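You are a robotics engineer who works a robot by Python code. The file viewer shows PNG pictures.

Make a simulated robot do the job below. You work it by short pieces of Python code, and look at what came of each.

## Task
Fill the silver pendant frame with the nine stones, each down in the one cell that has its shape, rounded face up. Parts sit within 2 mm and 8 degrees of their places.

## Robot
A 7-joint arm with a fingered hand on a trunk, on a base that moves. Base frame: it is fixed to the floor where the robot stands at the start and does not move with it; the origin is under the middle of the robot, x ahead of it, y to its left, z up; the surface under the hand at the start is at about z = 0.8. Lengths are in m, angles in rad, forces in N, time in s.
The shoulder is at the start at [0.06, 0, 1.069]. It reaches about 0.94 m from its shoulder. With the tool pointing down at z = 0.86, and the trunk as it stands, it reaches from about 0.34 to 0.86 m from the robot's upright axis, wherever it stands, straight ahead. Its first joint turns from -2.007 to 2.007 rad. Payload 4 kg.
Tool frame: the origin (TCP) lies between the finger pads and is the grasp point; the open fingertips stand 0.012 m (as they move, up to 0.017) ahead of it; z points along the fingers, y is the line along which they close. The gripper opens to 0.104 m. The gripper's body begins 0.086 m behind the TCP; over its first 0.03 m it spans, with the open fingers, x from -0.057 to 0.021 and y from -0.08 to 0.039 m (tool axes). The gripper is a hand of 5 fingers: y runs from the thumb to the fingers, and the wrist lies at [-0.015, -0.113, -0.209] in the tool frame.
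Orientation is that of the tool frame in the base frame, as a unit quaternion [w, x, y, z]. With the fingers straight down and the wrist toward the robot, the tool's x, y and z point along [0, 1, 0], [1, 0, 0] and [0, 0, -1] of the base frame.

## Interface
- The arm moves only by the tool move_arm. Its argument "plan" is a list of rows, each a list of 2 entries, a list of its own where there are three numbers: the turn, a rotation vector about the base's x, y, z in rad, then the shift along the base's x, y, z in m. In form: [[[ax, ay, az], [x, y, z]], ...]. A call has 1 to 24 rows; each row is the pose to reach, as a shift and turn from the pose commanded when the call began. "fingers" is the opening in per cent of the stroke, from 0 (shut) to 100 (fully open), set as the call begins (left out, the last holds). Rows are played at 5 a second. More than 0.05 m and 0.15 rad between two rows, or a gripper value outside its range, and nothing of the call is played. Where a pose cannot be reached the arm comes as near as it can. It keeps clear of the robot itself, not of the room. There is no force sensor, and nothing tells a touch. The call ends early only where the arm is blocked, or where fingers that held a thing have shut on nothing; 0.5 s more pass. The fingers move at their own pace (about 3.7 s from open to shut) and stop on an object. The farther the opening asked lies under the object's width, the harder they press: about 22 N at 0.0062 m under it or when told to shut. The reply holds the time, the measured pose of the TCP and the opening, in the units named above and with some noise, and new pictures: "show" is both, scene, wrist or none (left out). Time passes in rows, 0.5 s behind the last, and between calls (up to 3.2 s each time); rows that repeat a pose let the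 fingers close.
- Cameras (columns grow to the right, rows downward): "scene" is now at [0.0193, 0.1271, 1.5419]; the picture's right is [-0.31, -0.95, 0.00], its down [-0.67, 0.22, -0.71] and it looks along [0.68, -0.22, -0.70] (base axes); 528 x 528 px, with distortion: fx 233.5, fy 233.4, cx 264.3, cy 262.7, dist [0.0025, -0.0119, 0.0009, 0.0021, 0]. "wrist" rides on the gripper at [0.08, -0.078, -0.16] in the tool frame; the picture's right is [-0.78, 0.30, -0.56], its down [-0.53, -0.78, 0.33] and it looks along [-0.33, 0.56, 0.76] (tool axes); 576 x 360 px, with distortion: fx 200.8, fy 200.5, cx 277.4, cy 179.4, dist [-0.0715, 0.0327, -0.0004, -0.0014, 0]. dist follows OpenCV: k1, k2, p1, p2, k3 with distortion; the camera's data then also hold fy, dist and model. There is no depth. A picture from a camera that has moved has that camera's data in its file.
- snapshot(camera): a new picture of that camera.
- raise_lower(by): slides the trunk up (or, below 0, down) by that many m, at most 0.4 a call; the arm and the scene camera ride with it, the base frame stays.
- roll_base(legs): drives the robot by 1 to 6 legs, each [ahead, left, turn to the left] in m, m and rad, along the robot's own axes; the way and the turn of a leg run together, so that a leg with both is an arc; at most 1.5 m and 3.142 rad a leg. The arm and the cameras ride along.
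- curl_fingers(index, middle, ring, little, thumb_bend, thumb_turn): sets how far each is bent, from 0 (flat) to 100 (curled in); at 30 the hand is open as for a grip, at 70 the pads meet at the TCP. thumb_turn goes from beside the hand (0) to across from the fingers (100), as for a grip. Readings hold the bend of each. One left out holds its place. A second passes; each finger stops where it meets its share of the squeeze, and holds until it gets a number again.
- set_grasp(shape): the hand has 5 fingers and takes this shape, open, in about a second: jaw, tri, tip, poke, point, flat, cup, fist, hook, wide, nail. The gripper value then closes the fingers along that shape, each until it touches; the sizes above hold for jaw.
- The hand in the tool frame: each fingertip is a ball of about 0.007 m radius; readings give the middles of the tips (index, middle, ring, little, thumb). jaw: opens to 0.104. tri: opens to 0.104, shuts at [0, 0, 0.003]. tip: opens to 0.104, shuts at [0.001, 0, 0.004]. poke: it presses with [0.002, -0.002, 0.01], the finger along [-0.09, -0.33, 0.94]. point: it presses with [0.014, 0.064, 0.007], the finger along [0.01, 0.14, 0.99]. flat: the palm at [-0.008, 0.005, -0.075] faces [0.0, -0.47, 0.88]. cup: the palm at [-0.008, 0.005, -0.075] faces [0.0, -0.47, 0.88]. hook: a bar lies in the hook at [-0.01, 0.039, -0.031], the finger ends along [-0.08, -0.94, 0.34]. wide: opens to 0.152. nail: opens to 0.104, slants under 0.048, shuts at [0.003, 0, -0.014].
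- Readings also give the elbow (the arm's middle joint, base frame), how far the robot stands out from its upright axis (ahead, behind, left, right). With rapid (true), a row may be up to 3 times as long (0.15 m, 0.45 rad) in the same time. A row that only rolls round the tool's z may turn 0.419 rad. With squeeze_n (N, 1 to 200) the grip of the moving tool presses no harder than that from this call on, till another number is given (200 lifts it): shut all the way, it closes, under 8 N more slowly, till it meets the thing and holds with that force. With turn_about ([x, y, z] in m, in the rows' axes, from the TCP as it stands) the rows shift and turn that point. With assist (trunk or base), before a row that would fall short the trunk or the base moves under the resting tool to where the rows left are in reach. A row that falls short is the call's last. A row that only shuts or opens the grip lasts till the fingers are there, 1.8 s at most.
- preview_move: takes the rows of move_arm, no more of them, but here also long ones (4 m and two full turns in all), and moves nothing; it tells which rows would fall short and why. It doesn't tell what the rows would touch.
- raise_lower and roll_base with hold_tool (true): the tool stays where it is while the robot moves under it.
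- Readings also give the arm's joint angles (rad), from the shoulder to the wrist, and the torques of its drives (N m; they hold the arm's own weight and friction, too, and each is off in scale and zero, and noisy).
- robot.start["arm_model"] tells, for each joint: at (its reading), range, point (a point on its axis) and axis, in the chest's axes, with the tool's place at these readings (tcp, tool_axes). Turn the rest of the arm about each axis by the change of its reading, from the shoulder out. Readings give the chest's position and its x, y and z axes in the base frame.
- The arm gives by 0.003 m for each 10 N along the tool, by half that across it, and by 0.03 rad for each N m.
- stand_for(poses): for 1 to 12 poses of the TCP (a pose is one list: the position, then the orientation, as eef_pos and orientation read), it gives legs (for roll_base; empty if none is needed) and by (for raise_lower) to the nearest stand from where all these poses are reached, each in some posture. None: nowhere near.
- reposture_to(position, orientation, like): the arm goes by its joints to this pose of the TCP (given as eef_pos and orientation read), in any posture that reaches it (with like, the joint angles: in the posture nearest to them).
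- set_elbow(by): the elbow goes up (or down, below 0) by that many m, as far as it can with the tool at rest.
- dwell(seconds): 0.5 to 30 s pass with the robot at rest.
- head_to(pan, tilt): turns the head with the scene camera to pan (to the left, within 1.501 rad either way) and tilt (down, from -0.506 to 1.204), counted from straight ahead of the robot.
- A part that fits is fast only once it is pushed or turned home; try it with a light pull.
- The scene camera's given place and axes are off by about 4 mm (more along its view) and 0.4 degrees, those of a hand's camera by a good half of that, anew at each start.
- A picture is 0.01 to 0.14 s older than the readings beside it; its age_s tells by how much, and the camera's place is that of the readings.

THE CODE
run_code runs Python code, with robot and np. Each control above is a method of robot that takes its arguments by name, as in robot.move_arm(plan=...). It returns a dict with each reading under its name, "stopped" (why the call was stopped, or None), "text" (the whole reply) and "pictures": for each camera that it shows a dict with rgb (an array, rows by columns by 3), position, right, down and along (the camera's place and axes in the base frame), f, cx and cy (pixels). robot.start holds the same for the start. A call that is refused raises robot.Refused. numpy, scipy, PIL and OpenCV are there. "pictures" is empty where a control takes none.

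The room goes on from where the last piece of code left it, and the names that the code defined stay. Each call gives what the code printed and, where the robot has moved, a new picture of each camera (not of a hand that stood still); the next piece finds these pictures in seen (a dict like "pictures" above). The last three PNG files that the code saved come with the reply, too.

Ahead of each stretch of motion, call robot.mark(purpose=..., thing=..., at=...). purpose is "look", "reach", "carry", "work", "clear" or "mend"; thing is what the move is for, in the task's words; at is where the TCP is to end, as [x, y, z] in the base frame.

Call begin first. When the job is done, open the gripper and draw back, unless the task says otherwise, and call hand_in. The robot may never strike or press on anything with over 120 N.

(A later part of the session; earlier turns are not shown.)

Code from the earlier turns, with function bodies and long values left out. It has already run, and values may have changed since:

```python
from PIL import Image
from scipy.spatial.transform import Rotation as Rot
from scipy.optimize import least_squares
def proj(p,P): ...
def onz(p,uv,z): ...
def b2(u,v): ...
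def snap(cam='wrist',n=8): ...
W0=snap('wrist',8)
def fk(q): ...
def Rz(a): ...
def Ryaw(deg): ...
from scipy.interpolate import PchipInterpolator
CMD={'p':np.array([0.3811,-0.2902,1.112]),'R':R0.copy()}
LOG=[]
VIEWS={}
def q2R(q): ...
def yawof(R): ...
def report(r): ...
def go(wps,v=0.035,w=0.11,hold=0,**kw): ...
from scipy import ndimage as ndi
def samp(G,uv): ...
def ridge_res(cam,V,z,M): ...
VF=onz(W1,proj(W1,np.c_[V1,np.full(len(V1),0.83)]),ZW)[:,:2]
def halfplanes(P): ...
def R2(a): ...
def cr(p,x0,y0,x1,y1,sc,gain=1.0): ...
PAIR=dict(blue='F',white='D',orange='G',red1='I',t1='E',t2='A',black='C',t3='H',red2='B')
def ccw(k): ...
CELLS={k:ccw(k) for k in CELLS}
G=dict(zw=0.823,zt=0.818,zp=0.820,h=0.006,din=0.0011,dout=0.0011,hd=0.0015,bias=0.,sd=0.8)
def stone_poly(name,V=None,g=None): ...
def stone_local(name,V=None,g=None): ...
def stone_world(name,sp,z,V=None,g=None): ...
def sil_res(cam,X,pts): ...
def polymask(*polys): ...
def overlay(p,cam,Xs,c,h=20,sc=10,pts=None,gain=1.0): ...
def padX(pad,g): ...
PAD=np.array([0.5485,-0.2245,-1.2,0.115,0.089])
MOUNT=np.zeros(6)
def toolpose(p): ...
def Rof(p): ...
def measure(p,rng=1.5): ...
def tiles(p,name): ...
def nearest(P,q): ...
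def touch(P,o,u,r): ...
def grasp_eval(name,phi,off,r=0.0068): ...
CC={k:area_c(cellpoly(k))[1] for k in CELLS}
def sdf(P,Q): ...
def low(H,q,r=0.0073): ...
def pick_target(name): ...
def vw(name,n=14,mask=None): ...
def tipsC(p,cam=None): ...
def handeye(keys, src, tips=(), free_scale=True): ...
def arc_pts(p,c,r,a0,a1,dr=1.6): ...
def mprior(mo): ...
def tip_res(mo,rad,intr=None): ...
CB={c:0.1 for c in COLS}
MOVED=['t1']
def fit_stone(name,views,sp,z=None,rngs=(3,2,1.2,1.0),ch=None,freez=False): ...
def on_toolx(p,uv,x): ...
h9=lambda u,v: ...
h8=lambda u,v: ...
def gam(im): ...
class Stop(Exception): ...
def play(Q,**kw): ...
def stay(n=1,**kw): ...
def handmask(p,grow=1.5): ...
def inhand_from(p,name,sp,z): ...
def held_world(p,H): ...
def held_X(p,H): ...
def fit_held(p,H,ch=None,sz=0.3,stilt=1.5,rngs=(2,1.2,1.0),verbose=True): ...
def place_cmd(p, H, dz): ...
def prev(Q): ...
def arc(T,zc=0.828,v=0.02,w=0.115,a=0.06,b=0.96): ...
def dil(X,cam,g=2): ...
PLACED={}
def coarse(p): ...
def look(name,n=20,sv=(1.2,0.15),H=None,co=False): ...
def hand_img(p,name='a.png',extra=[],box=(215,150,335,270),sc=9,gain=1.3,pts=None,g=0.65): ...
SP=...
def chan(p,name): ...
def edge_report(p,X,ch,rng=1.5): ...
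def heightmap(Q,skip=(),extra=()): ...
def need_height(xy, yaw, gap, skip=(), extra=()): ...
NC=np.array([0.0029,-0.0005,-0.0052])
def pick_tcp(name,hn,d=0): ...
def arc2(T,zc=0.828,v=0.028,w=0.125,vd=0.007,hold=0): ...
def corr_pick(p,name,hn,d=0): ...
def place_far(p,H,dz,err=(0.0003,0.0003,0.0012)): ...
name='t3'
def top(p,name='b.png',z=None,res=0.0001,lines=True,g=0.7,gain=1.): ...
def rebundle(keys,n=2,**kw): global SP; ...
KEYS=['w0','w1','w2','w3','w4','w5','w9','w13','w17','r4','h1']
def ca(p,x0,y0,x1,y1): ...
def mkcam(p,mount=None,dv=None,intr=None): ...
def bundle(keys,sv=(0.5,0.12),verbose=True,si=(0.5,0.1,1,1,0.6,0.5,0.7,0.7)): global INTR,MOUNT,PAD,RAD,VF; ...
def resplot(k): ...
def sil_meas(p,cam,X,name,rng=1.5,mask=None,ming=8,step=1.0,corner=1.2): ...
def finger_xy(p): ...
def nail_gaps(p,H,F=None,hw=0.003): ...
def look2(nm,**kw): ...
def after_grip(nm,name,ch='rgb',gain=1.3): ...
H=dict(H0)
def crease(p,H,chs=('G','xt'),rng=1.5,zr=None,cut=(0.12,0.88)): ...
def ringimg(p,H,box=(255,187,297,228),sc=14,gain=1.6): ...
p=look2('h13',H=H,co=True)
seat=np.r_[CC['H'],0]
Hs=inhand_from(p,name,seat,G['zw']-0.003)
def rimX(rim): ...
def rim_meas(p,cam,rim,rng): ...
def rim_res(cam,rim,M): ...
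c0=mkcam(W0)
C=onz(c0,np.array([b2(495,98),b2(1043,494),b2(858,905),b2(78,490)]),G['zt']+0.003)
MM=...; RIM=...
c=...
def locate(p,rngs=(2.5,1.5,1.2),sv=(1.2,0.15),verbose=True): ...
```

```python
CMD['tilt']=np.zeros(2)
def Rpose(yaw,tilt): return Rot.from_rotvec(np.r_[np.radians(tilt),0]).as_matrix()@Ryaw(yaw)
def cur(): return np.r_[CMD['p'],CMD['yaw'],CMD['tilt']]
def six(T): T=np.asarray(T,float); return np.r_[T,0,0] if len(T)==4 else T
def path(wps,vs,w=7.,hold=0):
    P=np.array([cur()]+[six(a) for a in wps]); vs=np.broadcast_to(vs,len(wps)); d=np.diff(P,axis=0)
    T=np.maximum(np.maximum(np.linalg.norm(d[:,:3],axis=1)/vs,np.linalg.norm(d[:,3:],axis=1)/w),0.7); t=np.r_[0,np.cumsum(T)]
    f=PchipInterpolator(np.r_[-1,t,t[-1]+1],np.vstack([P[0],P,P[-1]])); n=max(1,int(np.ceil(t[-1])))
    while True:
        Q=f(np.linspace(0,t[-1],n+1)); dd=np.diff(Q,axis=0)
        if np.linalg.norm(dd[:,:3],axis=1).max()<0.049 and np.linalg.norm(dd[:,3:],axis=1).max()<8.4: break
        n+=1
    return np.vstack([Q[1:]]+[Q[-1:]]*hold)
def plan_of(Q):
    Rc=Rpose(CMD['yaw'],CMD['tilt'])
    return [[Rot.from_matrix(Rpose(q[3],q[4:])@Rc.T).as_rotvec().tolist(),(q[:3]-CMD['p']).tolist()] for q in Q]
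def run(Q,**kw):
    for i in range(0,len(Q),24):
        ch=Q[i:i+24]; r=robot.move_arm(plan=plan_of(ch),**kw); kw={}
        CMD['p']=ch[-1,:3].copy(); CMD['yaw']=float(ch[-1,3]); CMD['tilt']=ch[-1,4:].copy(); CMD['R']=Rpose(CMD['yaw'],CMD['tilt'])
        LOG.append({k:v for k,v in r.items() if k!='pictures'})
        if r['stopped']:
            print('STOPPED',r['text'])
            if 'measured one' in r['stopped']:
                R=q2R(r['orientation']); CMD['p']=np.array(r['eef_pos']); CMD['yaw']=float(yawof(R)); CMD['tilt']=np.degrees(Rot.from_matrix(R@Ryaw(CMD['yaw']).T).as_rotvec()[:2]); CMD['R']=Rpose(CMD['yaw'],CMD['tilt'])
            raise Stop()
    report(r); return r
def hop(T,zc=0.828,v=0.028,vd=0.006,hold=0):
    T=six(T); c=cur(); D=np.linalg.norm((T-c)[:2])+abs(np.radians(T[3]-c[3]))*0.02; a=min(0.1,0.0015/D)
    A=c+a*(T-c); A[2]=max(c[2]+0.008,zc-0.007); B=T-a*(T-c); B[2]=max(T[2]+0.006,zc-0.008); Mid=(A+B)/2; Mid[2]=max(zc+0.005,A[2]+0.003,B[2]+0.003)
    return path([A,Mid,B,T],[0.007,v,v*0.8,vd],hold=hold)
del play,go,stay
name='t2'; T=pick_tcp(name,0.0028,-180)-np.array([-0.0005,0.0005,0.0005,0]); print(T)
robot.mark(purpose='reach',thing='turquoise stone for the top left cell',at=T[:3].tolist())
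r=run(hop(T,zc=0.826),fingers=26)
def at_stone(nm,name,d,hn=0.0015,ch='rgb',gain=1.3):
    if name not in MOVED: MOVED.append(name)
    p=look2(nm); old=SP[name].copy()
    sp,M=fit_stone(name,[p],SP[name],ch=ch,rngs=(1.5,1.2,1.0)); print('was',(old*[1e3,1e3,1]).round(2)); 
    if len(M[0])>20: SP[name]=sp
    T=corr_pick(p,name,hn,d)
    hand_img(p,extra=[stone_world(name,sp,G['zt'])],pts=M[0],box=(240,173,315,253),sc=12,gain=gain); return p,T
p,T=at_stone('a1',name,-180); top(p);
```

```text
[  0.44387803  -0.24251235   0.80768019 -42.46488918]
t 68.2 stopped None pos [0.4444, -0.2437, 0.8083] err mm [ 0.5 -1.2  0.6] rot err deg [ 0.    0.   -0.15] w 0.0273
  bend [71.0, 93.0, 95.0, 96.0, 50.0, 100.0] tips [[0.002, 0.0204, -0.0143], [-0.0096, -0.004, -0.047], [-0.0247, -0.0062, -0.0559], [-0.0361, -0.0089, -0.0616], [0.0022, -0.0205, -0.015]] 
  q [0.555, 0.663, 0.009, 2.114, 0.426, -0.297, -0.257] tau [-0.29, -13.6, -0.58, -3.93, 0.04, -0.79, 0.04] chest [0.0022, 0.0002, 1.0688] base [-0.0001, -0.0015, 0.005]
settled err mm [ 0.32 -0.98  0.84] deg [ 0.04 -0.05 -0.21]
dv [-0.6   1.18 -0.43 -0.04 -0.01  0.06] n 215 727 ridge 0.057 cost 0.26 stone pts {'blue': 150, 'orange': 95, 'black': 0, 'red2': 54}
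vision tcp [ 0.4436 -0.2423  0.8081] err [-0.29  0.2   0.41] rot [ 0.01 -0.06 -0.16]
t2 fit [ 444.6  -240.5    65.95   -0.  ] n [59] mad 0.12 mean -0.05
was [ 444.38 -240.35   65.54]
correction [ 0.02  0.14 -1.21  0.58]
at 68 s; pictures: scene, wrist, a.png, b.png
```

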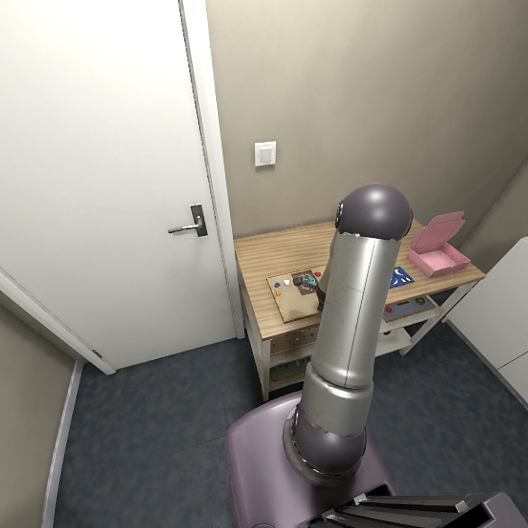

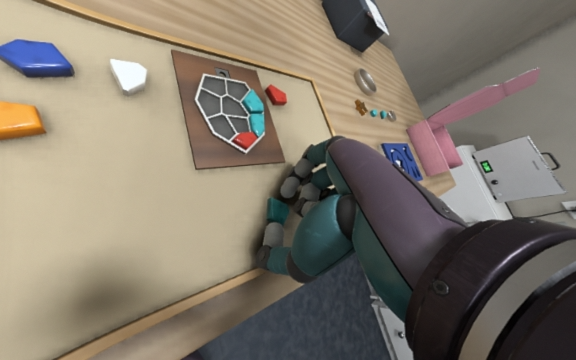

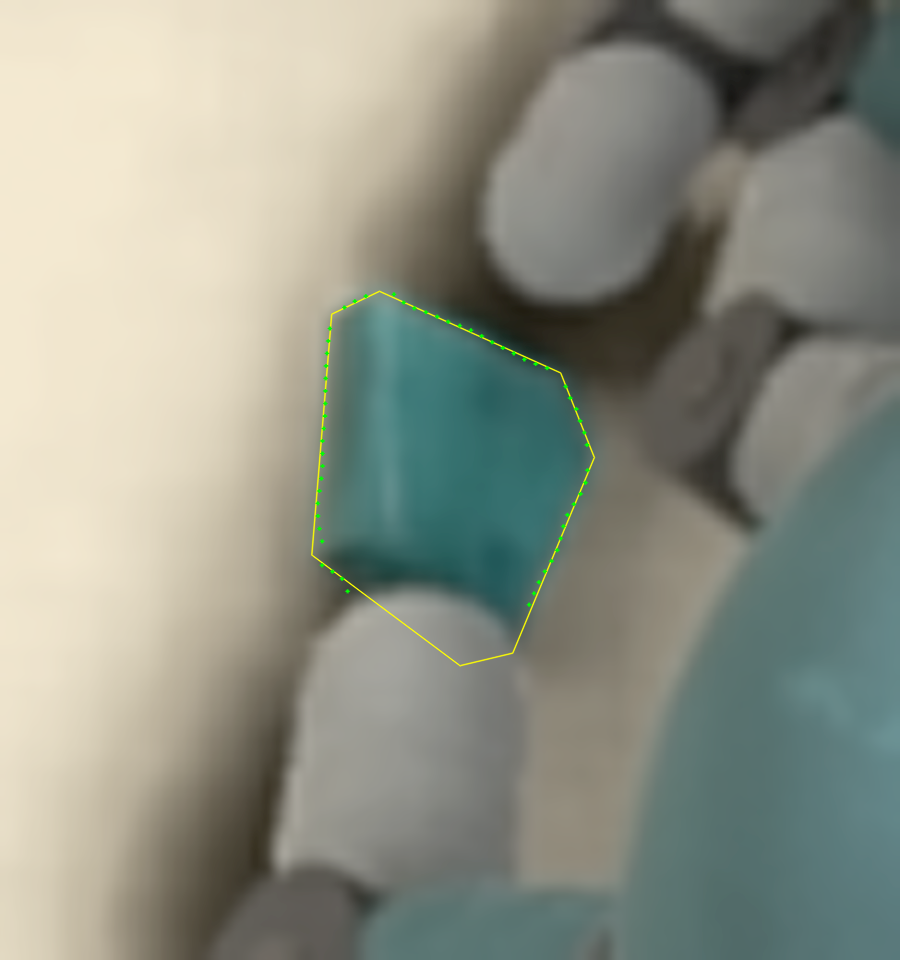

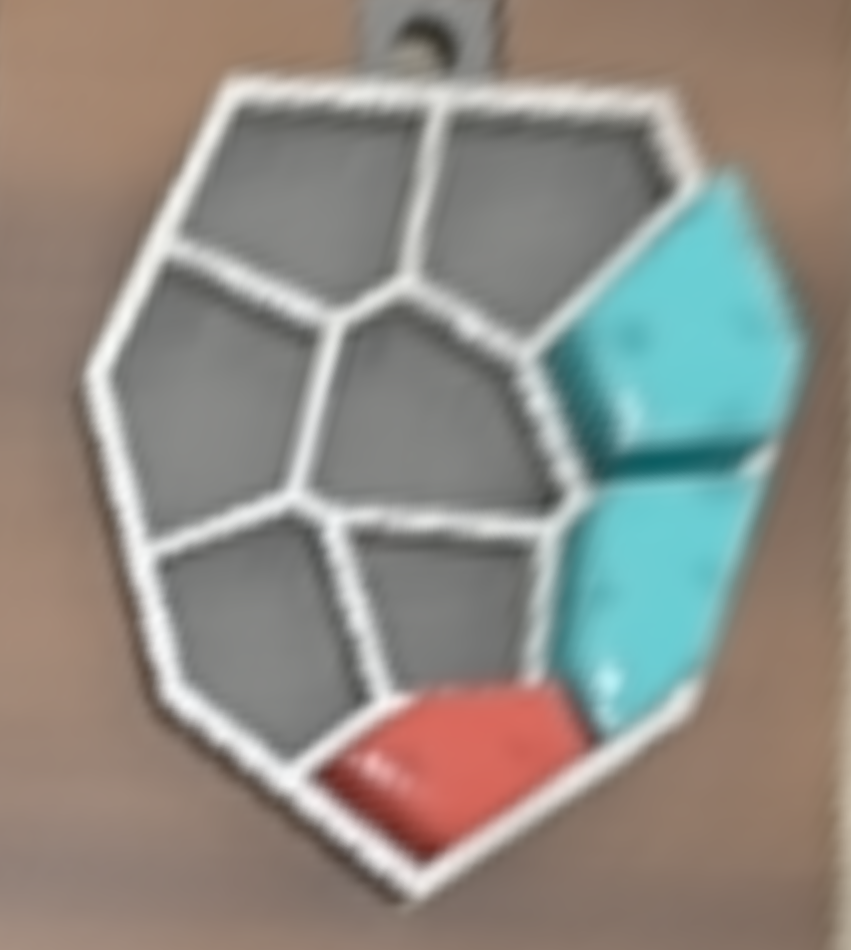

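```python
def fit_placed(name,keys,ch=None,show=None,rngs=(1.8,1.3,1.0)):
    L=stone_local(name); n=len(L)//3; c0=np.r_[CC[PAIR[name]],G['zw']-0.003]; ch=ch or 'x'+name
    Xf=lambda x:L@Rot.from_rotvec(np.radians(x[3:6])).as_matrix().T+c0+x[:3]*1e-3
    cams=[mkcam(VIEWS[k]) for k in keys]; x=np.zeros(7)
    for rng in rngs:
        MM=[]
        for k,c in zip(keys,cams):
            q=VIEWS[k]; X=Xf(x); m=sil_meas(q,c,X,ch,rng,q['mask'] if 'hmask' not in q else q['hmask'],ming=6)
            if len(m): m=m[sil_res(c,X[:n]+[0,0,0.003],m)-sil_res(c,X[n:],m)>0.5]
            MM.append(m)
        res=lambda x:np.concatenate([sil_res(c,Xf(x)[n:],m) for c,m in zip(cams,MM)])-x[6]
        r=least_squares(lambda x:np.r_[res(x)/0.5,x/[1,1,3,6,6,3,0.1]],x,loss='soft_l1'); x=r.x
    sd=np.sqrt(np.diag(np.linalg.inv(r.jac.T@r.jac)))
    print(name,'dx,dy,dz,rx,ry,rz,bias',x.round(2),'sd',sd[:6].round(1),'n',[len(m) for m in MM],'mad',np.median(abs(res(x))).round(2),'base corners vs wall top',((Xf(x)[:n,2]-G['zw'])*1e3).round(1))
    if show: Image.fromarray(np.hstack([overlay(VIEWS[k],c,[Xf(x*0)],proj(c,c0),22,8,m) for k,c,m in zip(keys,cams,MM)])).save(show)
    return x
fit_placed('t1',['w17','h1','h8','h13','a1'],show='a.png'); fit_placed('red1',['r7','h1','h8','a1'],show='b.png'); fit_placed('t3',['h13','a1']);
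```

```text
t1 dx,dy,dz,rx,ry,rz,bias [ 0.7  -0.23  0.91  0.74 -1.08  0.47 -0.31] sd [0.1 0.1 0.2 1.1 0.9 0.5] n [33, 45, 42, 42, 24] mad 0.14 base corners vs wall top [-1.9 -2.2 -2.4 -2.3 -1.8]
red1 dx,dy,dz,rx,ry,rz,bias [-0.64 -0.16  0.35 -3.39 -0.97  0.35 -0.04] sd [0.3 0.2 0.3 2.1 3.  1. ] n [28, 40, 5, 19] mad 0.13 base corners vs wall top [-3.4 -2.9 -1.9 -2.  -2.8]
t3 dx,dy,dz,rx,ry,rz,bias [-0.14 -0.21 -0.02  0.02  2.24 -2.39 -0.01] sd [0.2 0.4 0.3 2.8 2.6 1.4] n [23, 27] mad 0.03 base corners vs wall top [-3.3 -2.7 -2.5 -2.7 -3.5 -3.4]
at 68 s; pictures: a.png, b.png
```

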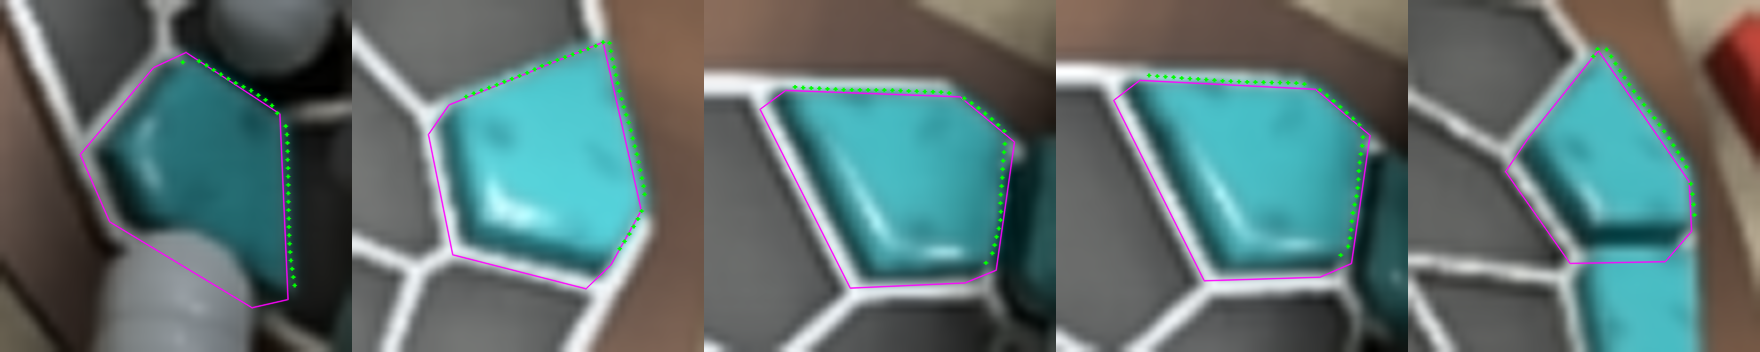

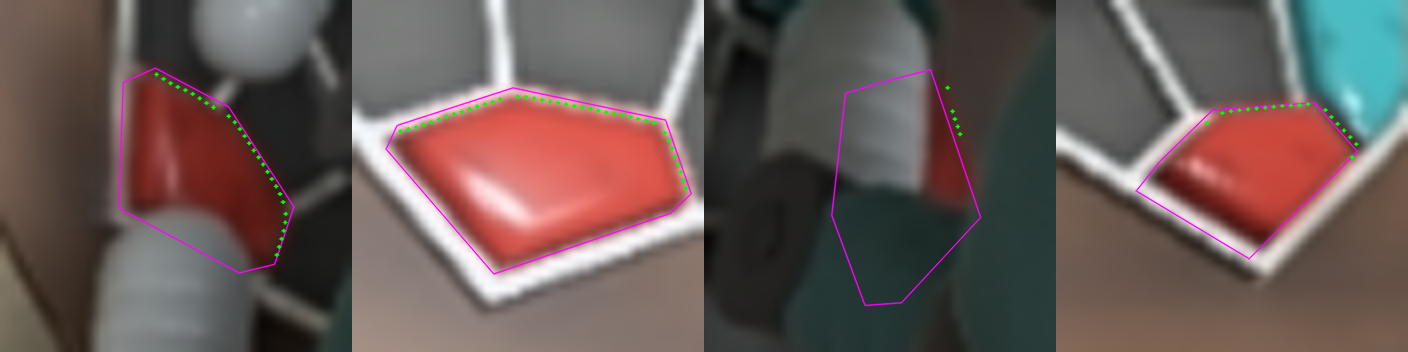

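```python
T[3]=CMD['yaw']
r=run(path([T],0.002,hold=4),fingers=0,squeeze_n=5)
p,H0=after_grip('a2',name); crease(p,H0)
```

```text
t 69.7 stopped None pos [0.4448, -0.2433, 0.8077] err mm [ 0.9 -0.9  1.2] rot err deg [ 0.    0.   -0.25] w 0.016
  bend [73.0, 98.0, 100.0, 100.0, 50.0, 100.0] tips [[0.0033, 0.0144, -0.0136], [-0.0098, -0.0033, -0.055], [-0.0249, -0.0074, -0.0617], [-0.036, -0.0083, -0.0673], [0.0036, -0.0177, -0.0155]] 
  q [0.559, 0.665, 0.01, 2.114, 0.424, -0.298, -0.255] tau [-0.16, -13.52, -0.1, -3.42, 0.05, -0.52, 0.03] chest [0.0019, 0.0002, 1.0688] base [-0.0001, -0.0015, 0.005]
settled err mm [ 0.58 -0.36  1.85] deg [-0.01  0.   -0.2 ]
dv [-1.26  0.28 -0.91  0.   -0.08  0.02] n 223 738 ridge 0.069 cost 0.27 stone pts {'blue': 151, 'orange': 93, 'black': 0, 'red2': 54}
vision tcp [ 0.4432 -0.2425  0.8074] err [-0.68 -0.08  0.94] rot [-0.01 -0.07 -0.18]
t2 fit [ 445.17 -240.94   66.4    -0.  ] n [42] mad 0.09 mean -0.01
in hand [ 0.0024  0.0004 -0.0035] nail height 2.0 fingers [[3.83, 14.58], [3.22, -16.68]] gaps [3.86 6.74] [4.24 7.02] yaw vs plan -1.0
   G ob: k=4 off=-0.10 ang=-6.8 sd=0.05 | ba: k=20 off=0.06 ang=3.6 sd=0.41
   xt np: k=13 off=0.12 ang=1.2 sd=0.04 | po: k=5 off=-0.20 ang=-3.6 sd=0.03 | ob: k=4 off=-0.12 ang=-2.0 sd=0.03 | ba: k=6 off=1.13 ang=-2.8 sd=0.18
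at 70 s; pictures: scene, wrist, a.png
```

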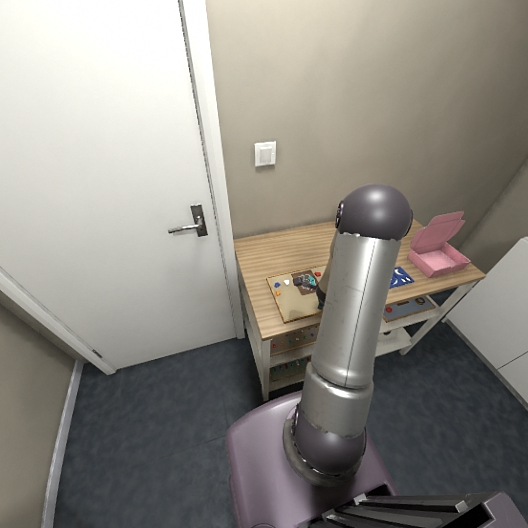

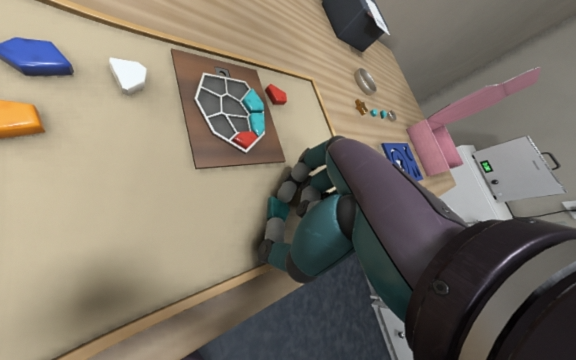

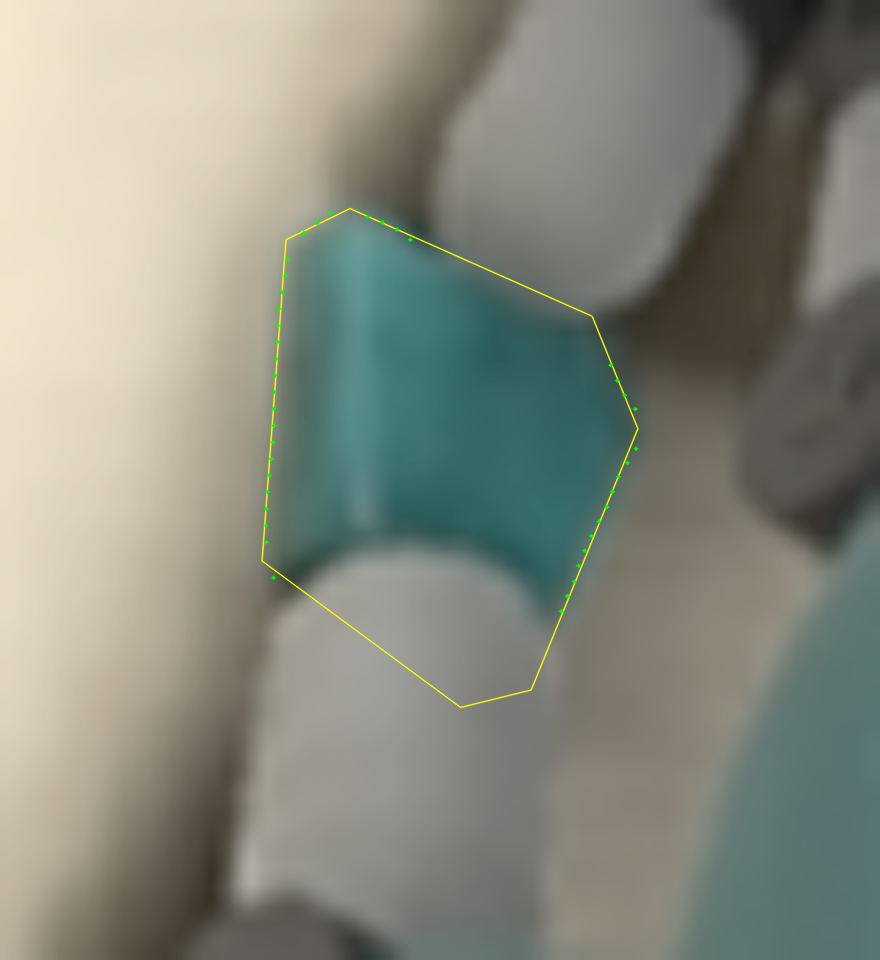

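```python
def corner(name,v):
    P=stone_poly(name); i=CELLS[PAIR[name]].index(v); n,_=halfplanes(P); d=n[i]+n[i-1]; return P[i],d/np.linalg.norm(d)
def goal_pose(name,v,tilt,off,dz,tdir=None):
    c,d=corner(name,v); e=d if tdir is None else np.array([np.cos(np.radians(tdir)),np.sin(np.radians(tdir))])
    R=Rot.from_rotvec(np.radians(tilt)*np.array([-e[1],e[0],0])).as_matrix()
    return np.r_[CC[PAIR[name]]+c-off*d,G['zw']+dz]-R@np.r_[c,0],R
def tool_for(H,t,R):
    Rt=R@H['R'].T; return t-Rt@H['t'],Rt
def vec6(t,Rt,near):
    y=yawof(Rt); y+=360*round((near-y)/360); return np.r_[t,y,np.degrees(Rot.from_matrix(Rt@Ryaw(y).T).as_rotvec()[:2])]
def finger_clear(t,Rt,F,skip,extra=(),opening=0.):
    S,L=np.meshgrid(np.arange(0,0.045,0.0005),np.arange(-0.01,0.0101,0.0005),indexing='ij'); out=[]
    for f,sg,ch in((F[0],1,[(0,8.3,6.8),(14,15.3,7.8),(30,29,8.5)]),(F[1],-1,[(0,9.3,7.9),(21,18,10)])):
        U=np.full(S.shape,1.); ch=np.array(ch)*1e-3
        for s_ in np.linspace(0,ch[-1,0],25):
            z=np.interp(s_,ch[:,0],ch[:,1]); r_=np.interp(s_,ch[:,0],ch[:,2]); d=r_*r_-(S-0.0054-s_)**2-L**2; U=np.minimum(U,np.where(d>0,z-np.sqrt(np.abs(d)),1))
        U=np.minimum(U,np.where((abs(L)<0.005)&(S<0.013),S*0.3,1)); m=U<0.5
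        X=np.c_[f[0]+L[m],f[1]+sg*(opening+S[m]-0.0054),NC[2]-U[m]]@Rt.T+t
        out.append(round(float((X[:,2]-G['zt']-heightmap(X[:,:2],skip,extra)).min()*1e3),1))
    return out
def status(p,H,v):
    name=H['name']; t,R=held_world(p,H); c,d=corner(name,v); e=t+R@np.r_[c,0]-np.r_[CC[PAIR[name]]+c,G['zw']]
    P=stone_poly(name); B=np.c_[P,np.zeros(len(P))]@R.T+t
    print('corner off: xyz',(e*1e3).round(2),'along',round(e[:2]@d*1e3,2),'across',round((d[0]*e[1]-d[1]*e[0])*1e3,2),'turn',round(np.degrees(np.arctan2(R[1,0]-R[0,1],R[0,0]+R[1,1])),2),'base z',dict(zip(CELLS[PAIR[name]],((B[:,2]-G['zw'])*1e3).round(1).tolist())))
    return e,d
v='b'; F=finger_xy(p); H=dict(H0); H['t']=H0['t']+[0,0,0.0002]
for off,dz,op in((0.0012,-0.0012,0),(-0.0007,-0.0018,0),(-0.0007,-0.0018,0.003)):
    t,Rt=tool_for(H,*goal_pose(name,v,7,off,dz)); print(finger_clear(t,Rt,F,[name],opening=op))
T=vec6(*tool_for(H,*goal_pose(name,v,7,0.0012,0.003)),-108)-[0.0005,0.0003,0,0,0,0]; print(T)
Q=hop(T,zc=0.825,v=0.025,vd=0.004); print(len(Q),robot.preview_move(plan=plan_of(Q))['text'][:100])
robot.mark(purpose='carry',thing='turquoise stone for the top left cell',at=(T[:3]-[0,0,0.0045]).tolist())
r=run(Q)
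p=look2('a3',H=H,co=True); status(p,H,v); print((finger_xy(p)*1e3).round(2).tolist()); crease(p,H0)
Image.fromarray(np.hstack([ringimg(VIEWS[k],H0,box=(255,187,300,232)) for k in('a2','a3')])).save('a.png')
```

```text
[1.9, 3.0]
[1.0, 2.4]
[1.7, 7.0]
[   0.56912459   -0.21407866    0.81841012 -109.03840327    5.37254139
    4.3776953 ]
14 every row is in reach
fingertips at the last pose, as now bent (base frame): [[0.569, -0.231, 0.831]
t 73.1 stopped None pos [0.5698, -0.2158, 0.8199] err mm [ 0.7 -1.7  1.5] rot err deg [ 0.23 -0.08 -0.13] w 0.0153
  bend [73.0, 99.0, 100.0, 100.0, 50.0, 100.0] tips [[0.0033, 0.0144, -0.0136], [-0.0091, -0.0033, -0.0561], [-0.0246, -0.005, -0.0645], [-0.0368, -0.0061, -0.0689], [0.0036, -0.0177, -0.0155]] 
  q [-0.396, 1.459, -1.323, 1.281, 0.806, 1.199, 1.19] tau [-0.6, -18.44, -8.07, -1.07, -0.72, -0.18, 0.09] chest [0.0018, 0.0007, 1.0705] base [-0.0001, -0.0015, 0.005]
settled err mm [-0.83 -0.19  0.75] deg [ 0.12 -0.2  -0.2 ]
[ 2.  -0.5  0.   0.   0.   0. ]
dv [ 1.9  -0.42 -0.4  -0.03  0.03 -0.04] n 34 361 ridge 0.092 cost 0.25 stone pts {'blue': 58, 'orange': 36, 'black': 0, 'red2': 60}
vision tcp [ 0.5702 -0.2147  0.8188] err [ 1.08 -0.6   0.35] rot [ 0.1  -0.17 -0.24]
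corner off: xyz [-0.24 -0.01  3.36] along -0.14 across -0.19 turn -0.23 base z {'n': 6.7, 'p': 5.7, 'o': 4.9, 'b': 3.4, 'a': 5.1}
[[3.32, 14.1], [3.68, -17.01]]
   G ob: k=5 off=-0.50 ang=-4.1 sd=0.07 | ba: k=19 off=0.24 ang=-3.8 sd=0.10
   xt np: k=14 off=0.00 ang=1.2 sd=0.15 | po: k=5 off=-0.40 ang=-2.4 sd=0.03 | ob: k=5 off=-0.38 ang=-3.4 sd=0.02 | ba: k=14 off=0.59 ang=-7.2 sd=0.17
at 73 s; pictures: scene, wrist, a.png
```

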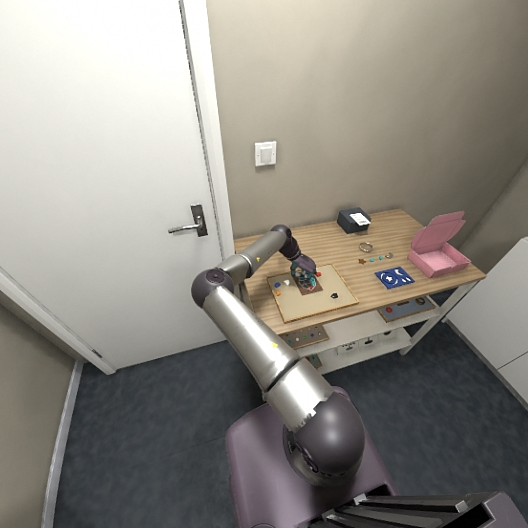

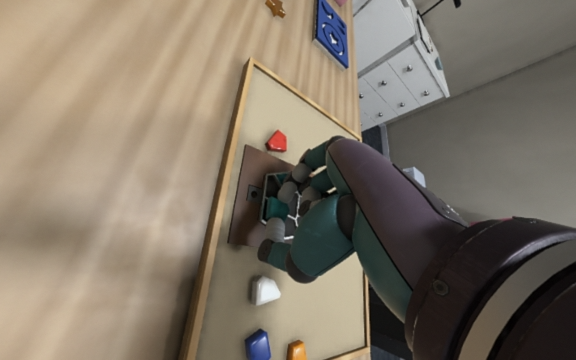

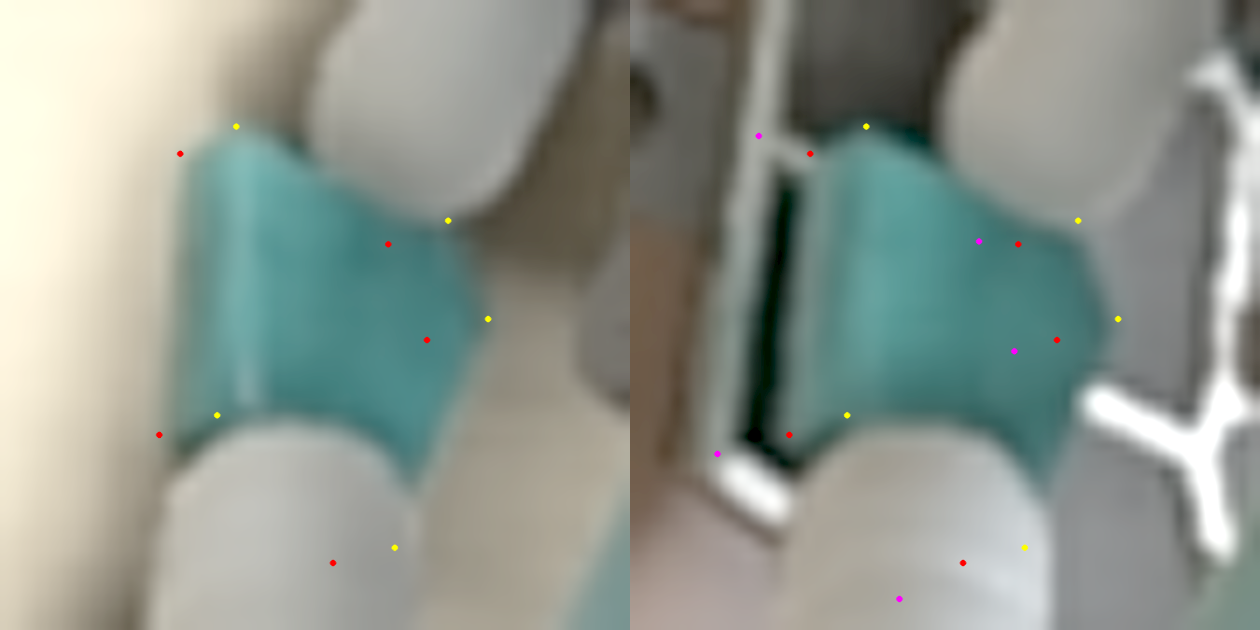

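```python
def adjH(H0,dt,dyaw):
    H=dict(H0); H['t']=H0['t']+np.array(dt)*1e-3; H['R']=Rz(np.radians(dyaw))@H0['R']; return H
def to_corner(p,H,v,off,dz,dyaw=0,across=0):
    e,d=status(p,H,v); T=cur(); T[:3]+=np.r_[-off*d+across*np.array([-d[1],d[0]]),dz]-e
    if dyaw:
        c,_=corner(H['name'],v); t,R=held_world(p,H); arm=t+R@np.r_[c,0]-mkcam(p)['t']; T[:3]+=arm-Rz(np.radians(dyaw))@arm; T[3]+=dyaw; T[4:]=R2(np.radians(dyaw))@T[4:]
    print('step',((T-cur())*[1e3,1e3,1e3,1,1,1]).round(2)); return T
def check(nm,H,v,prev,box=(255,187,300,232),chs=('G','xt'),gain=1.6,H0_=None):
    p=look2(nm,H=H,co=True); status(p,H,v); print((finger_xy(p)*1e3).round(2).tolist()); crease(p,H if H0_ is None else H0_,chs)
    Image.fromarray(np.hstack([ringimg(VIEWS[k],H,box=box,gain=gain) for k in list(prev)+[nm]])).save('a.png'); return p
H=adjH(H0,(0,-0.3,0.2),1.5)
T=to_corner(p,H,v,0.0016,0.0006,dyaw=1.5)
r=run(path([T],0.002))
p=check('a4',H,v,['a3'],H0_=H0)
```

```text
corner off: xyz [-0.44  0.06  3.38] along -0.32 across -0.31 turn -1.73 base z {'n': 6.7, 'p': 5.7, 'o': 4.9, 'b': 3.4, 'a': 5.1}
step [-0.9   0.91 -2.78  1.5  -0.12  0.14]
t 74.0 stopped None pos [0.5691, -0.2134, 0.8186] err mm [ 0.9 -0.2  3. ] rot err deg [ 0.19 -0.01 -0.22] w 0.0153
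  bend [73.0, 99.0, 100.0, 100.0, 50.0, 100.0] tips [[0.0033, 0.0144, -0.0136], [-0.0091, -0.0033, -0.0561], [-0.0246, -0.005, -0.0645], [-0.0368, -0.0061, -0.0689], [0.0036, -0.0177, -0.0155]] 
  q [-0.405, 1.461, -1.318, 1.293, 0.805, 1.176, 1.171] tau [-0.12, -19.31, -7.64, -1.13, -0.68, -0.18, 0.01] chest [0.0018, 0.0008, 1.0705] base [-0.0001, -0.0015, 0.005]
settled err mm [ 2.01 -2.43  1.22] deg [-0.15 -0.03 -0.17]
[-0.5  1.5  0.   0.   0.   0. ]
dv [-0.59  1.8  -0.56  0.01  0.   -0.09] n 22 335 ridge 0.094 cost 0.23 stone pts {'blue': 58, 'orange': 33, 'black': 0, 'red2': 59}
vision tcp [ 0.5696 -0.2138  0.8163] err [ 1.41 -0.62  0.66] rot [-0.14 -0.03 -0.27]
corner off: xyz [-0.67  1.22  0.94] along -1.37 across 0.25 turn -0.27 base z {'n': 4.2, 'p': 3.3, 'o': 2.5, 'b': 0.9, 'a': 2.6}
[[3.34, 14.18], [3.57, -16.98]]
   G ob: k=5 off=-0.46 ang=-3.4 sd=0.04 | ba: k=19 off=0.27 ang=-3.5 sd=0.10
   xt np: k=14 off=0.07 ang=3.4 sd=0.07 | po: k=5 off=-0.50 ang=-3.6 sd=0.03 | ob: k=5 off=-0.22 ang=-5.5 sd=0.13 | ba: k=16 off=0.58 ang=-3.0 sd=0.34
at 74 s; pictures: scene, wrist, a.png
```

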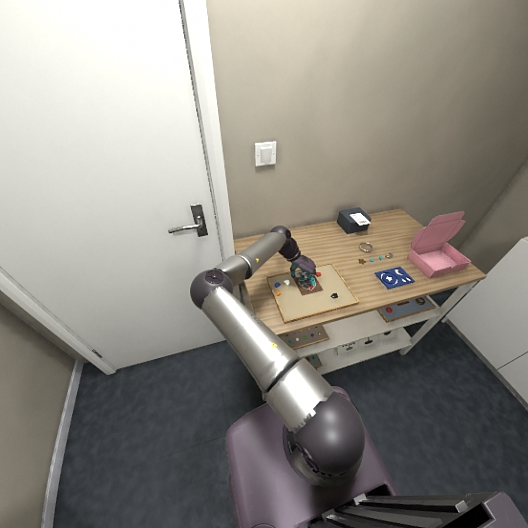

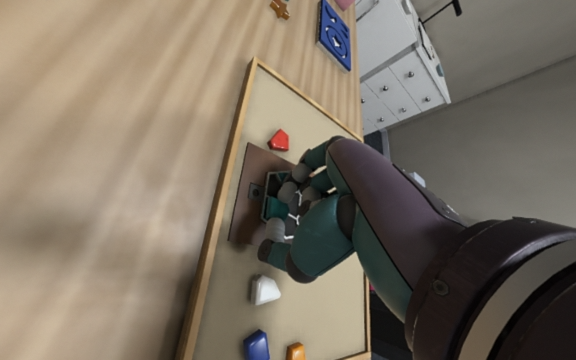

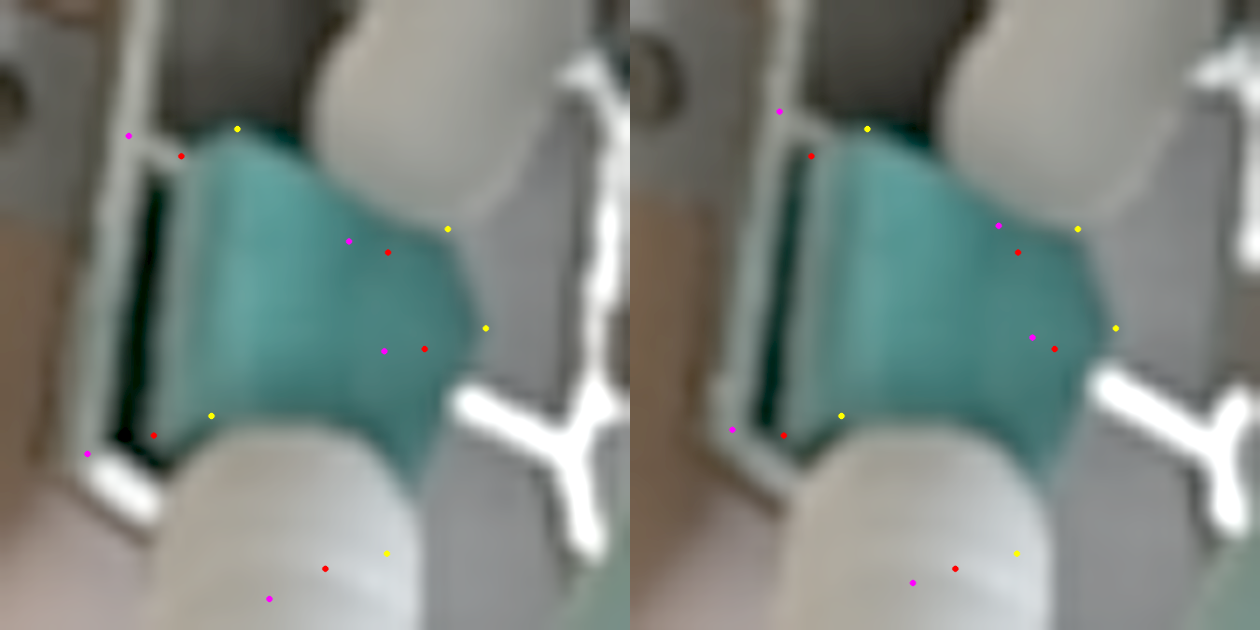

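```python
T1=to_corner(p,H,v,1.2e-3,-0.0009); T2=to_corner(p,H,v,-1.2e-3,-0.0015)
r=run(path([T1,T2],0.0012))
p=check('a5',H,v,['a4'],H0_=H0)
```

```text
corner off: xyz [-0.67  1.22  0.94] along -1.37 across 0.25 turn -0.27 base z {'n': 4.2, 'p': 3.3, 'o': 2.5, 'b': 0.9, 'a': 2.6}
step [-0.08 -0.29 -1.84  0.    0.    0.  ]
corner off: xyz [-0.67  1.22  0.94] along -1.37 across 0.25 turn -0.27 base z {'n': 4.2, 'p': 3.3, 'o': 2.5, 'b': 0.9, 'a': 2.6}
step [ 1.43 -2.16 -2.44  0.    0.    0.  ]
t 75.3 stopped None pos [0.5711, -0.2145, 0.8163] err mm [1.4 0.8 3.1] rot err deg [-0.38  0.08 -0.2 ] w 0.0161
  bend [73.0, 99.0, 100.0, 100.0, 50.0, 100.0] tips [[0.0035, 0.0149, -0.0144], [-0.0091, -0.0033, -0.0561], [-0.0246, -0.005, -0.0645], [-0.0368, -0.0061, -0.0689], [0.0036, -0.0177, -0.0155]] 
  q [-0.4, 1.466, -1.318, 1.285, 0.803, 1.176, 1.178] tau [1.29, -16.57, -6.29, -1.64, -0.17, -0.32, 0.06] chest [0.0015, 0.0015, 1.0691] base [-0.0001, -0.0015, 0.005]
settled err mm [ 0.07 -0.    1.15] deg [-0.41  0.08 -0.16]
[-0.5  0.   0.   0.   0.   0. ]
dv [ 0.61  0.3   0.9  -0.14 -0.02 -0.08] n 22 323 ridge 0.176 cost 0.27 stone pts {'blue': 53, 'orange': 27, 'black': 0, 'red2': 59}
vision tcp [ 0.5703 -0.215   0.8152] err [0.68 0.3  2.05] rot [-0.55  0.06 -0.24]
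corner off: xyz [ 0.03 -0.   -0.04] along 0.02 across 0.02 turn -0.27 base z {'n': 3.0, 'p': 2.3, 'o': 1.5, 'b': -0.0, 'a': 1.5}
[[3.28, 14.28], [3.58, -17.25]]
   G np: k=4 off=-0.60 ang=8.0 sd=0.04 | ob: k=5 off=-0.64 ang=-2.7 sd=0.06 | ba: k=20 off=0.35 ang=-3.7 sd=0.15
   xt np: k=14 off=0.27 ang=-0.1 sd=0.14 | po: k=6 off=-0.33 ang=-0.0 sd=0.05 | ob: k=5 off=-0.74 ang=-2.0 sd=0.02 | ba: k=16 off=0.70 ang=-4.8 sd=0.23
at 75 s; pictures: scene, wrist, a.png
```

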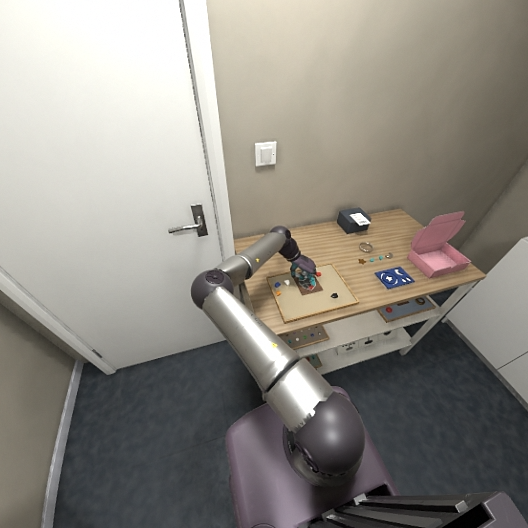

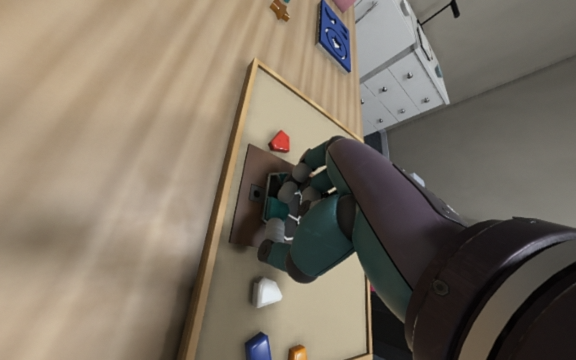

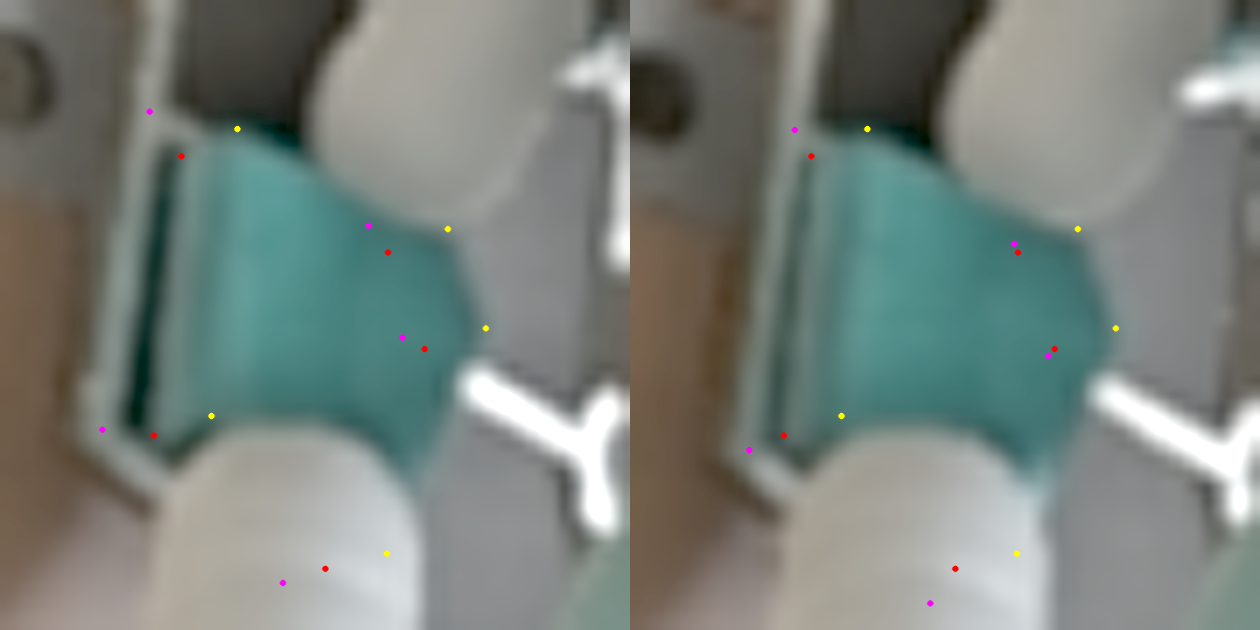

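```python
def force(r,refs):
    q=np.array(r['joint angles']); J=np.array([(fk(q+1e-5*np.eye(7)[i])[0]-fk(q)[0])/1e-5 for i in range(7)]); d=np.array(r['joint torques'])-np.mean([a['joint torques'] for a in refs],0); w=1/np.array([.5,.5,.4,.4,.1,.1,.04])
    return -np.linalg.lstsq(J*w[:,None],d*w,rcond=None)[0].round(1)
print('force on hand',force(LOG[-1],LOG[-3:-1]))
robot.mark(purpose='clear',thing='turquoise stone in the top left cell',at=CMD['p'].tolist())
def release(nm,name,H,prev,f,chs=('G','xt'),box=(255,187,300,232),gain=1.6,T=None):
    r=run(np.array([cur()]) if T is None else np.array([cur(),T,T]),fingers=f)
    p=look2(nm,H=H,co=True); seat=np.r_[CC[PAIR[name]],0]
    Hs=inhand_from(p,name,seat,G['zw']-0.003); crease(p,Hs,chs,rng=2.5)
    Image.fromarray(np.hstack([ringimg(VIEWS[prev],H,box=box,gain=gain,sc=13),ringimg(p,Hs,box=box,gain=gain,sc=13),gam(cr(p,*box,13,gain))])).save('a.png'); return p
p=release('a6',name,H,'a5',21)
```

```text
force on hand [-1.   1.4  6. ]
t 76.1 stopped None pos [0.5716, -0.2146, 0.8158] err mm [1.9 0.7 2.6] rot err deg [-0.38  0.08 -0.2 ] w 0.0213
  bend [73.0, 99.0, 100.0, 100.0, 50.0, 100.0] tips [[0.0028, 0.0159, -0.0149], [-0.0091, -0.0033, -0.0561], [-0.0246, -0.005, -0.0645], [-0.0368, -0.0061, -0.0689], [0.0029, -0.0201, -0.0142]] 
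  q [-0.4, 1.466, -1.318, 1.283, 0.803, 1.176, 1.178] tau [1.1, -17.52, -6.33, -0.96, -0.27, -0.15, -0.02] chest [0.0017, 0.0014, 1.0691] base [-0.0001, -0.0015, 0.005]
settled err mm [ 0.6  -0.18  0.65] deg [-0.41  0.08 -0.12]
[-1.  0.  0.  0.  0.  0.]
dv [ 0.64  0.37  0.85 -0.16 -0.   -0.05] n 21 319 ridge 0.408 cost 0.32 stone pts {'blue': 51, 'orange': 27, 'black': 0, 'red2': 59}
vision tcp [ 0.5709 -0.2151  0.8147] err [1.24 0.18 1.5 ] rot [-0.57  0.08 -0.16]
   G po: k=6 off=-0.23 ang=10.5 sd=0.36 | ob: k=15 off=0.38 ang=0.3 sd=0.07 | ba: k=20 off=-0.48 ang=2.2 sd=0.12
   xt np: k=8 off=1.95 ang=6.0 sd=0.04 | po: k=7 off=2.01 ang=5.5 sd=0.08 | ob: k=15 off=0.30 ang=3.8 sd=0.20 | ba: k=20 off=-0.08 ang=2.5 sd=0.25
at 76 s; pictures: scene, wrist, a.png
```

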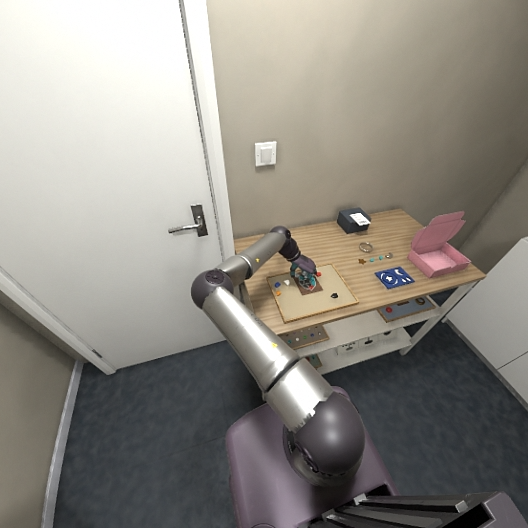

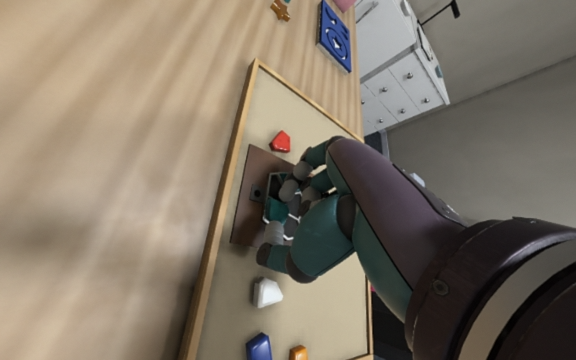

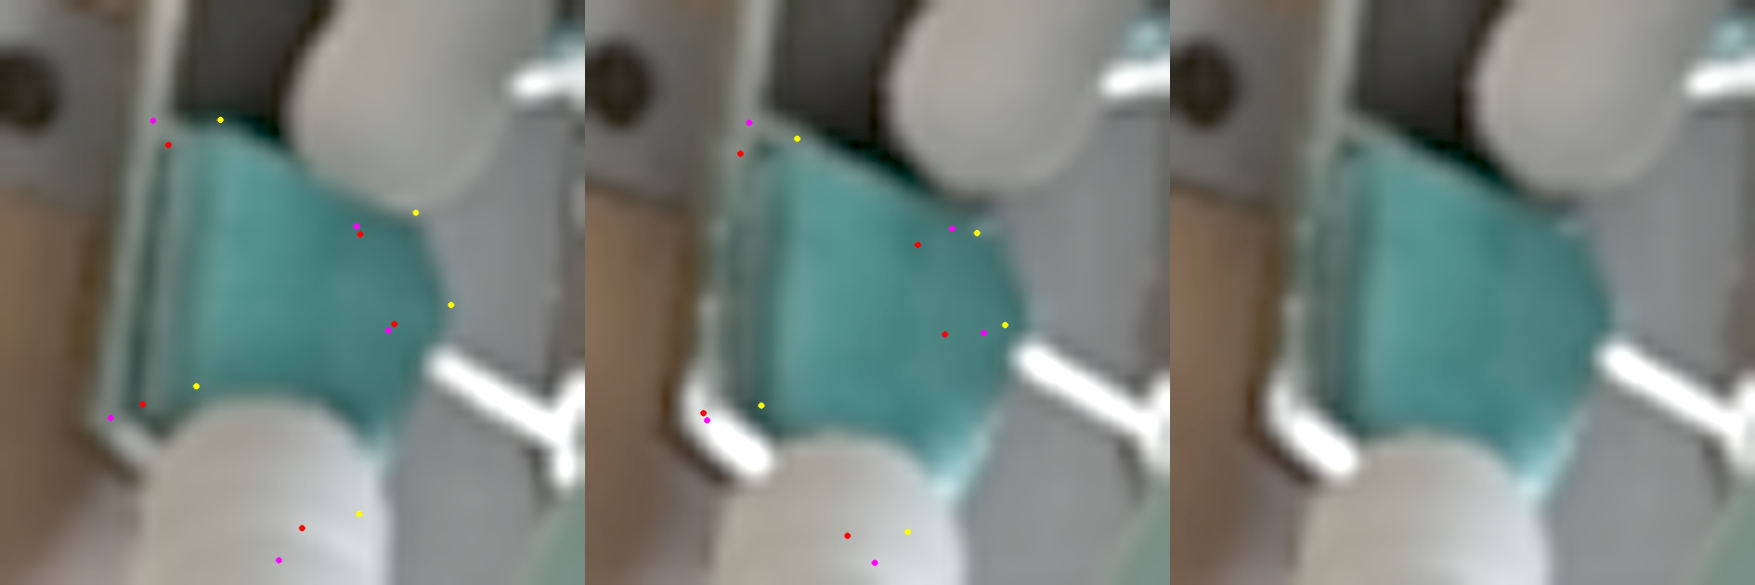

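```python
cam=mkcam(p); F=finger_xy(p); print(F*1e3,finger_clear(cam['t'],cam['Rt'],F,[name]),tipsC(p).round(4),LOG[-1]['elbow'])
print('force',force(LOG[-1],LOG[-4:-2]))
hand_img(p,'a.png',extra=[stone_world(k,*v_) for k,v_ in PLACED.items()],box=(225,130,345,280),sc=8)
S5=snap('scene',16); Image.fromarray(cr(S5,240,210,360,320,8)).save('b.png')
```

```text
[[  2.76945592  16.37918568]
 [  3.24630688 -19.77436163]] [2.2, 8.0] [[ 0.5699 -0.2323  0.8284]
 [ 0.5678 -0.2139  0.8715]
 [ 0.5542 -0.2083  0.8815]
 [ 0.5434 -0.2039  0.8872]
 [ 0.5809 -0.1981  0.8296]] [0.3803, 0.1361, 1.1062]
force [-0.1  0.6  4.6]
at 76 s; pictures: a.png, b.png
```

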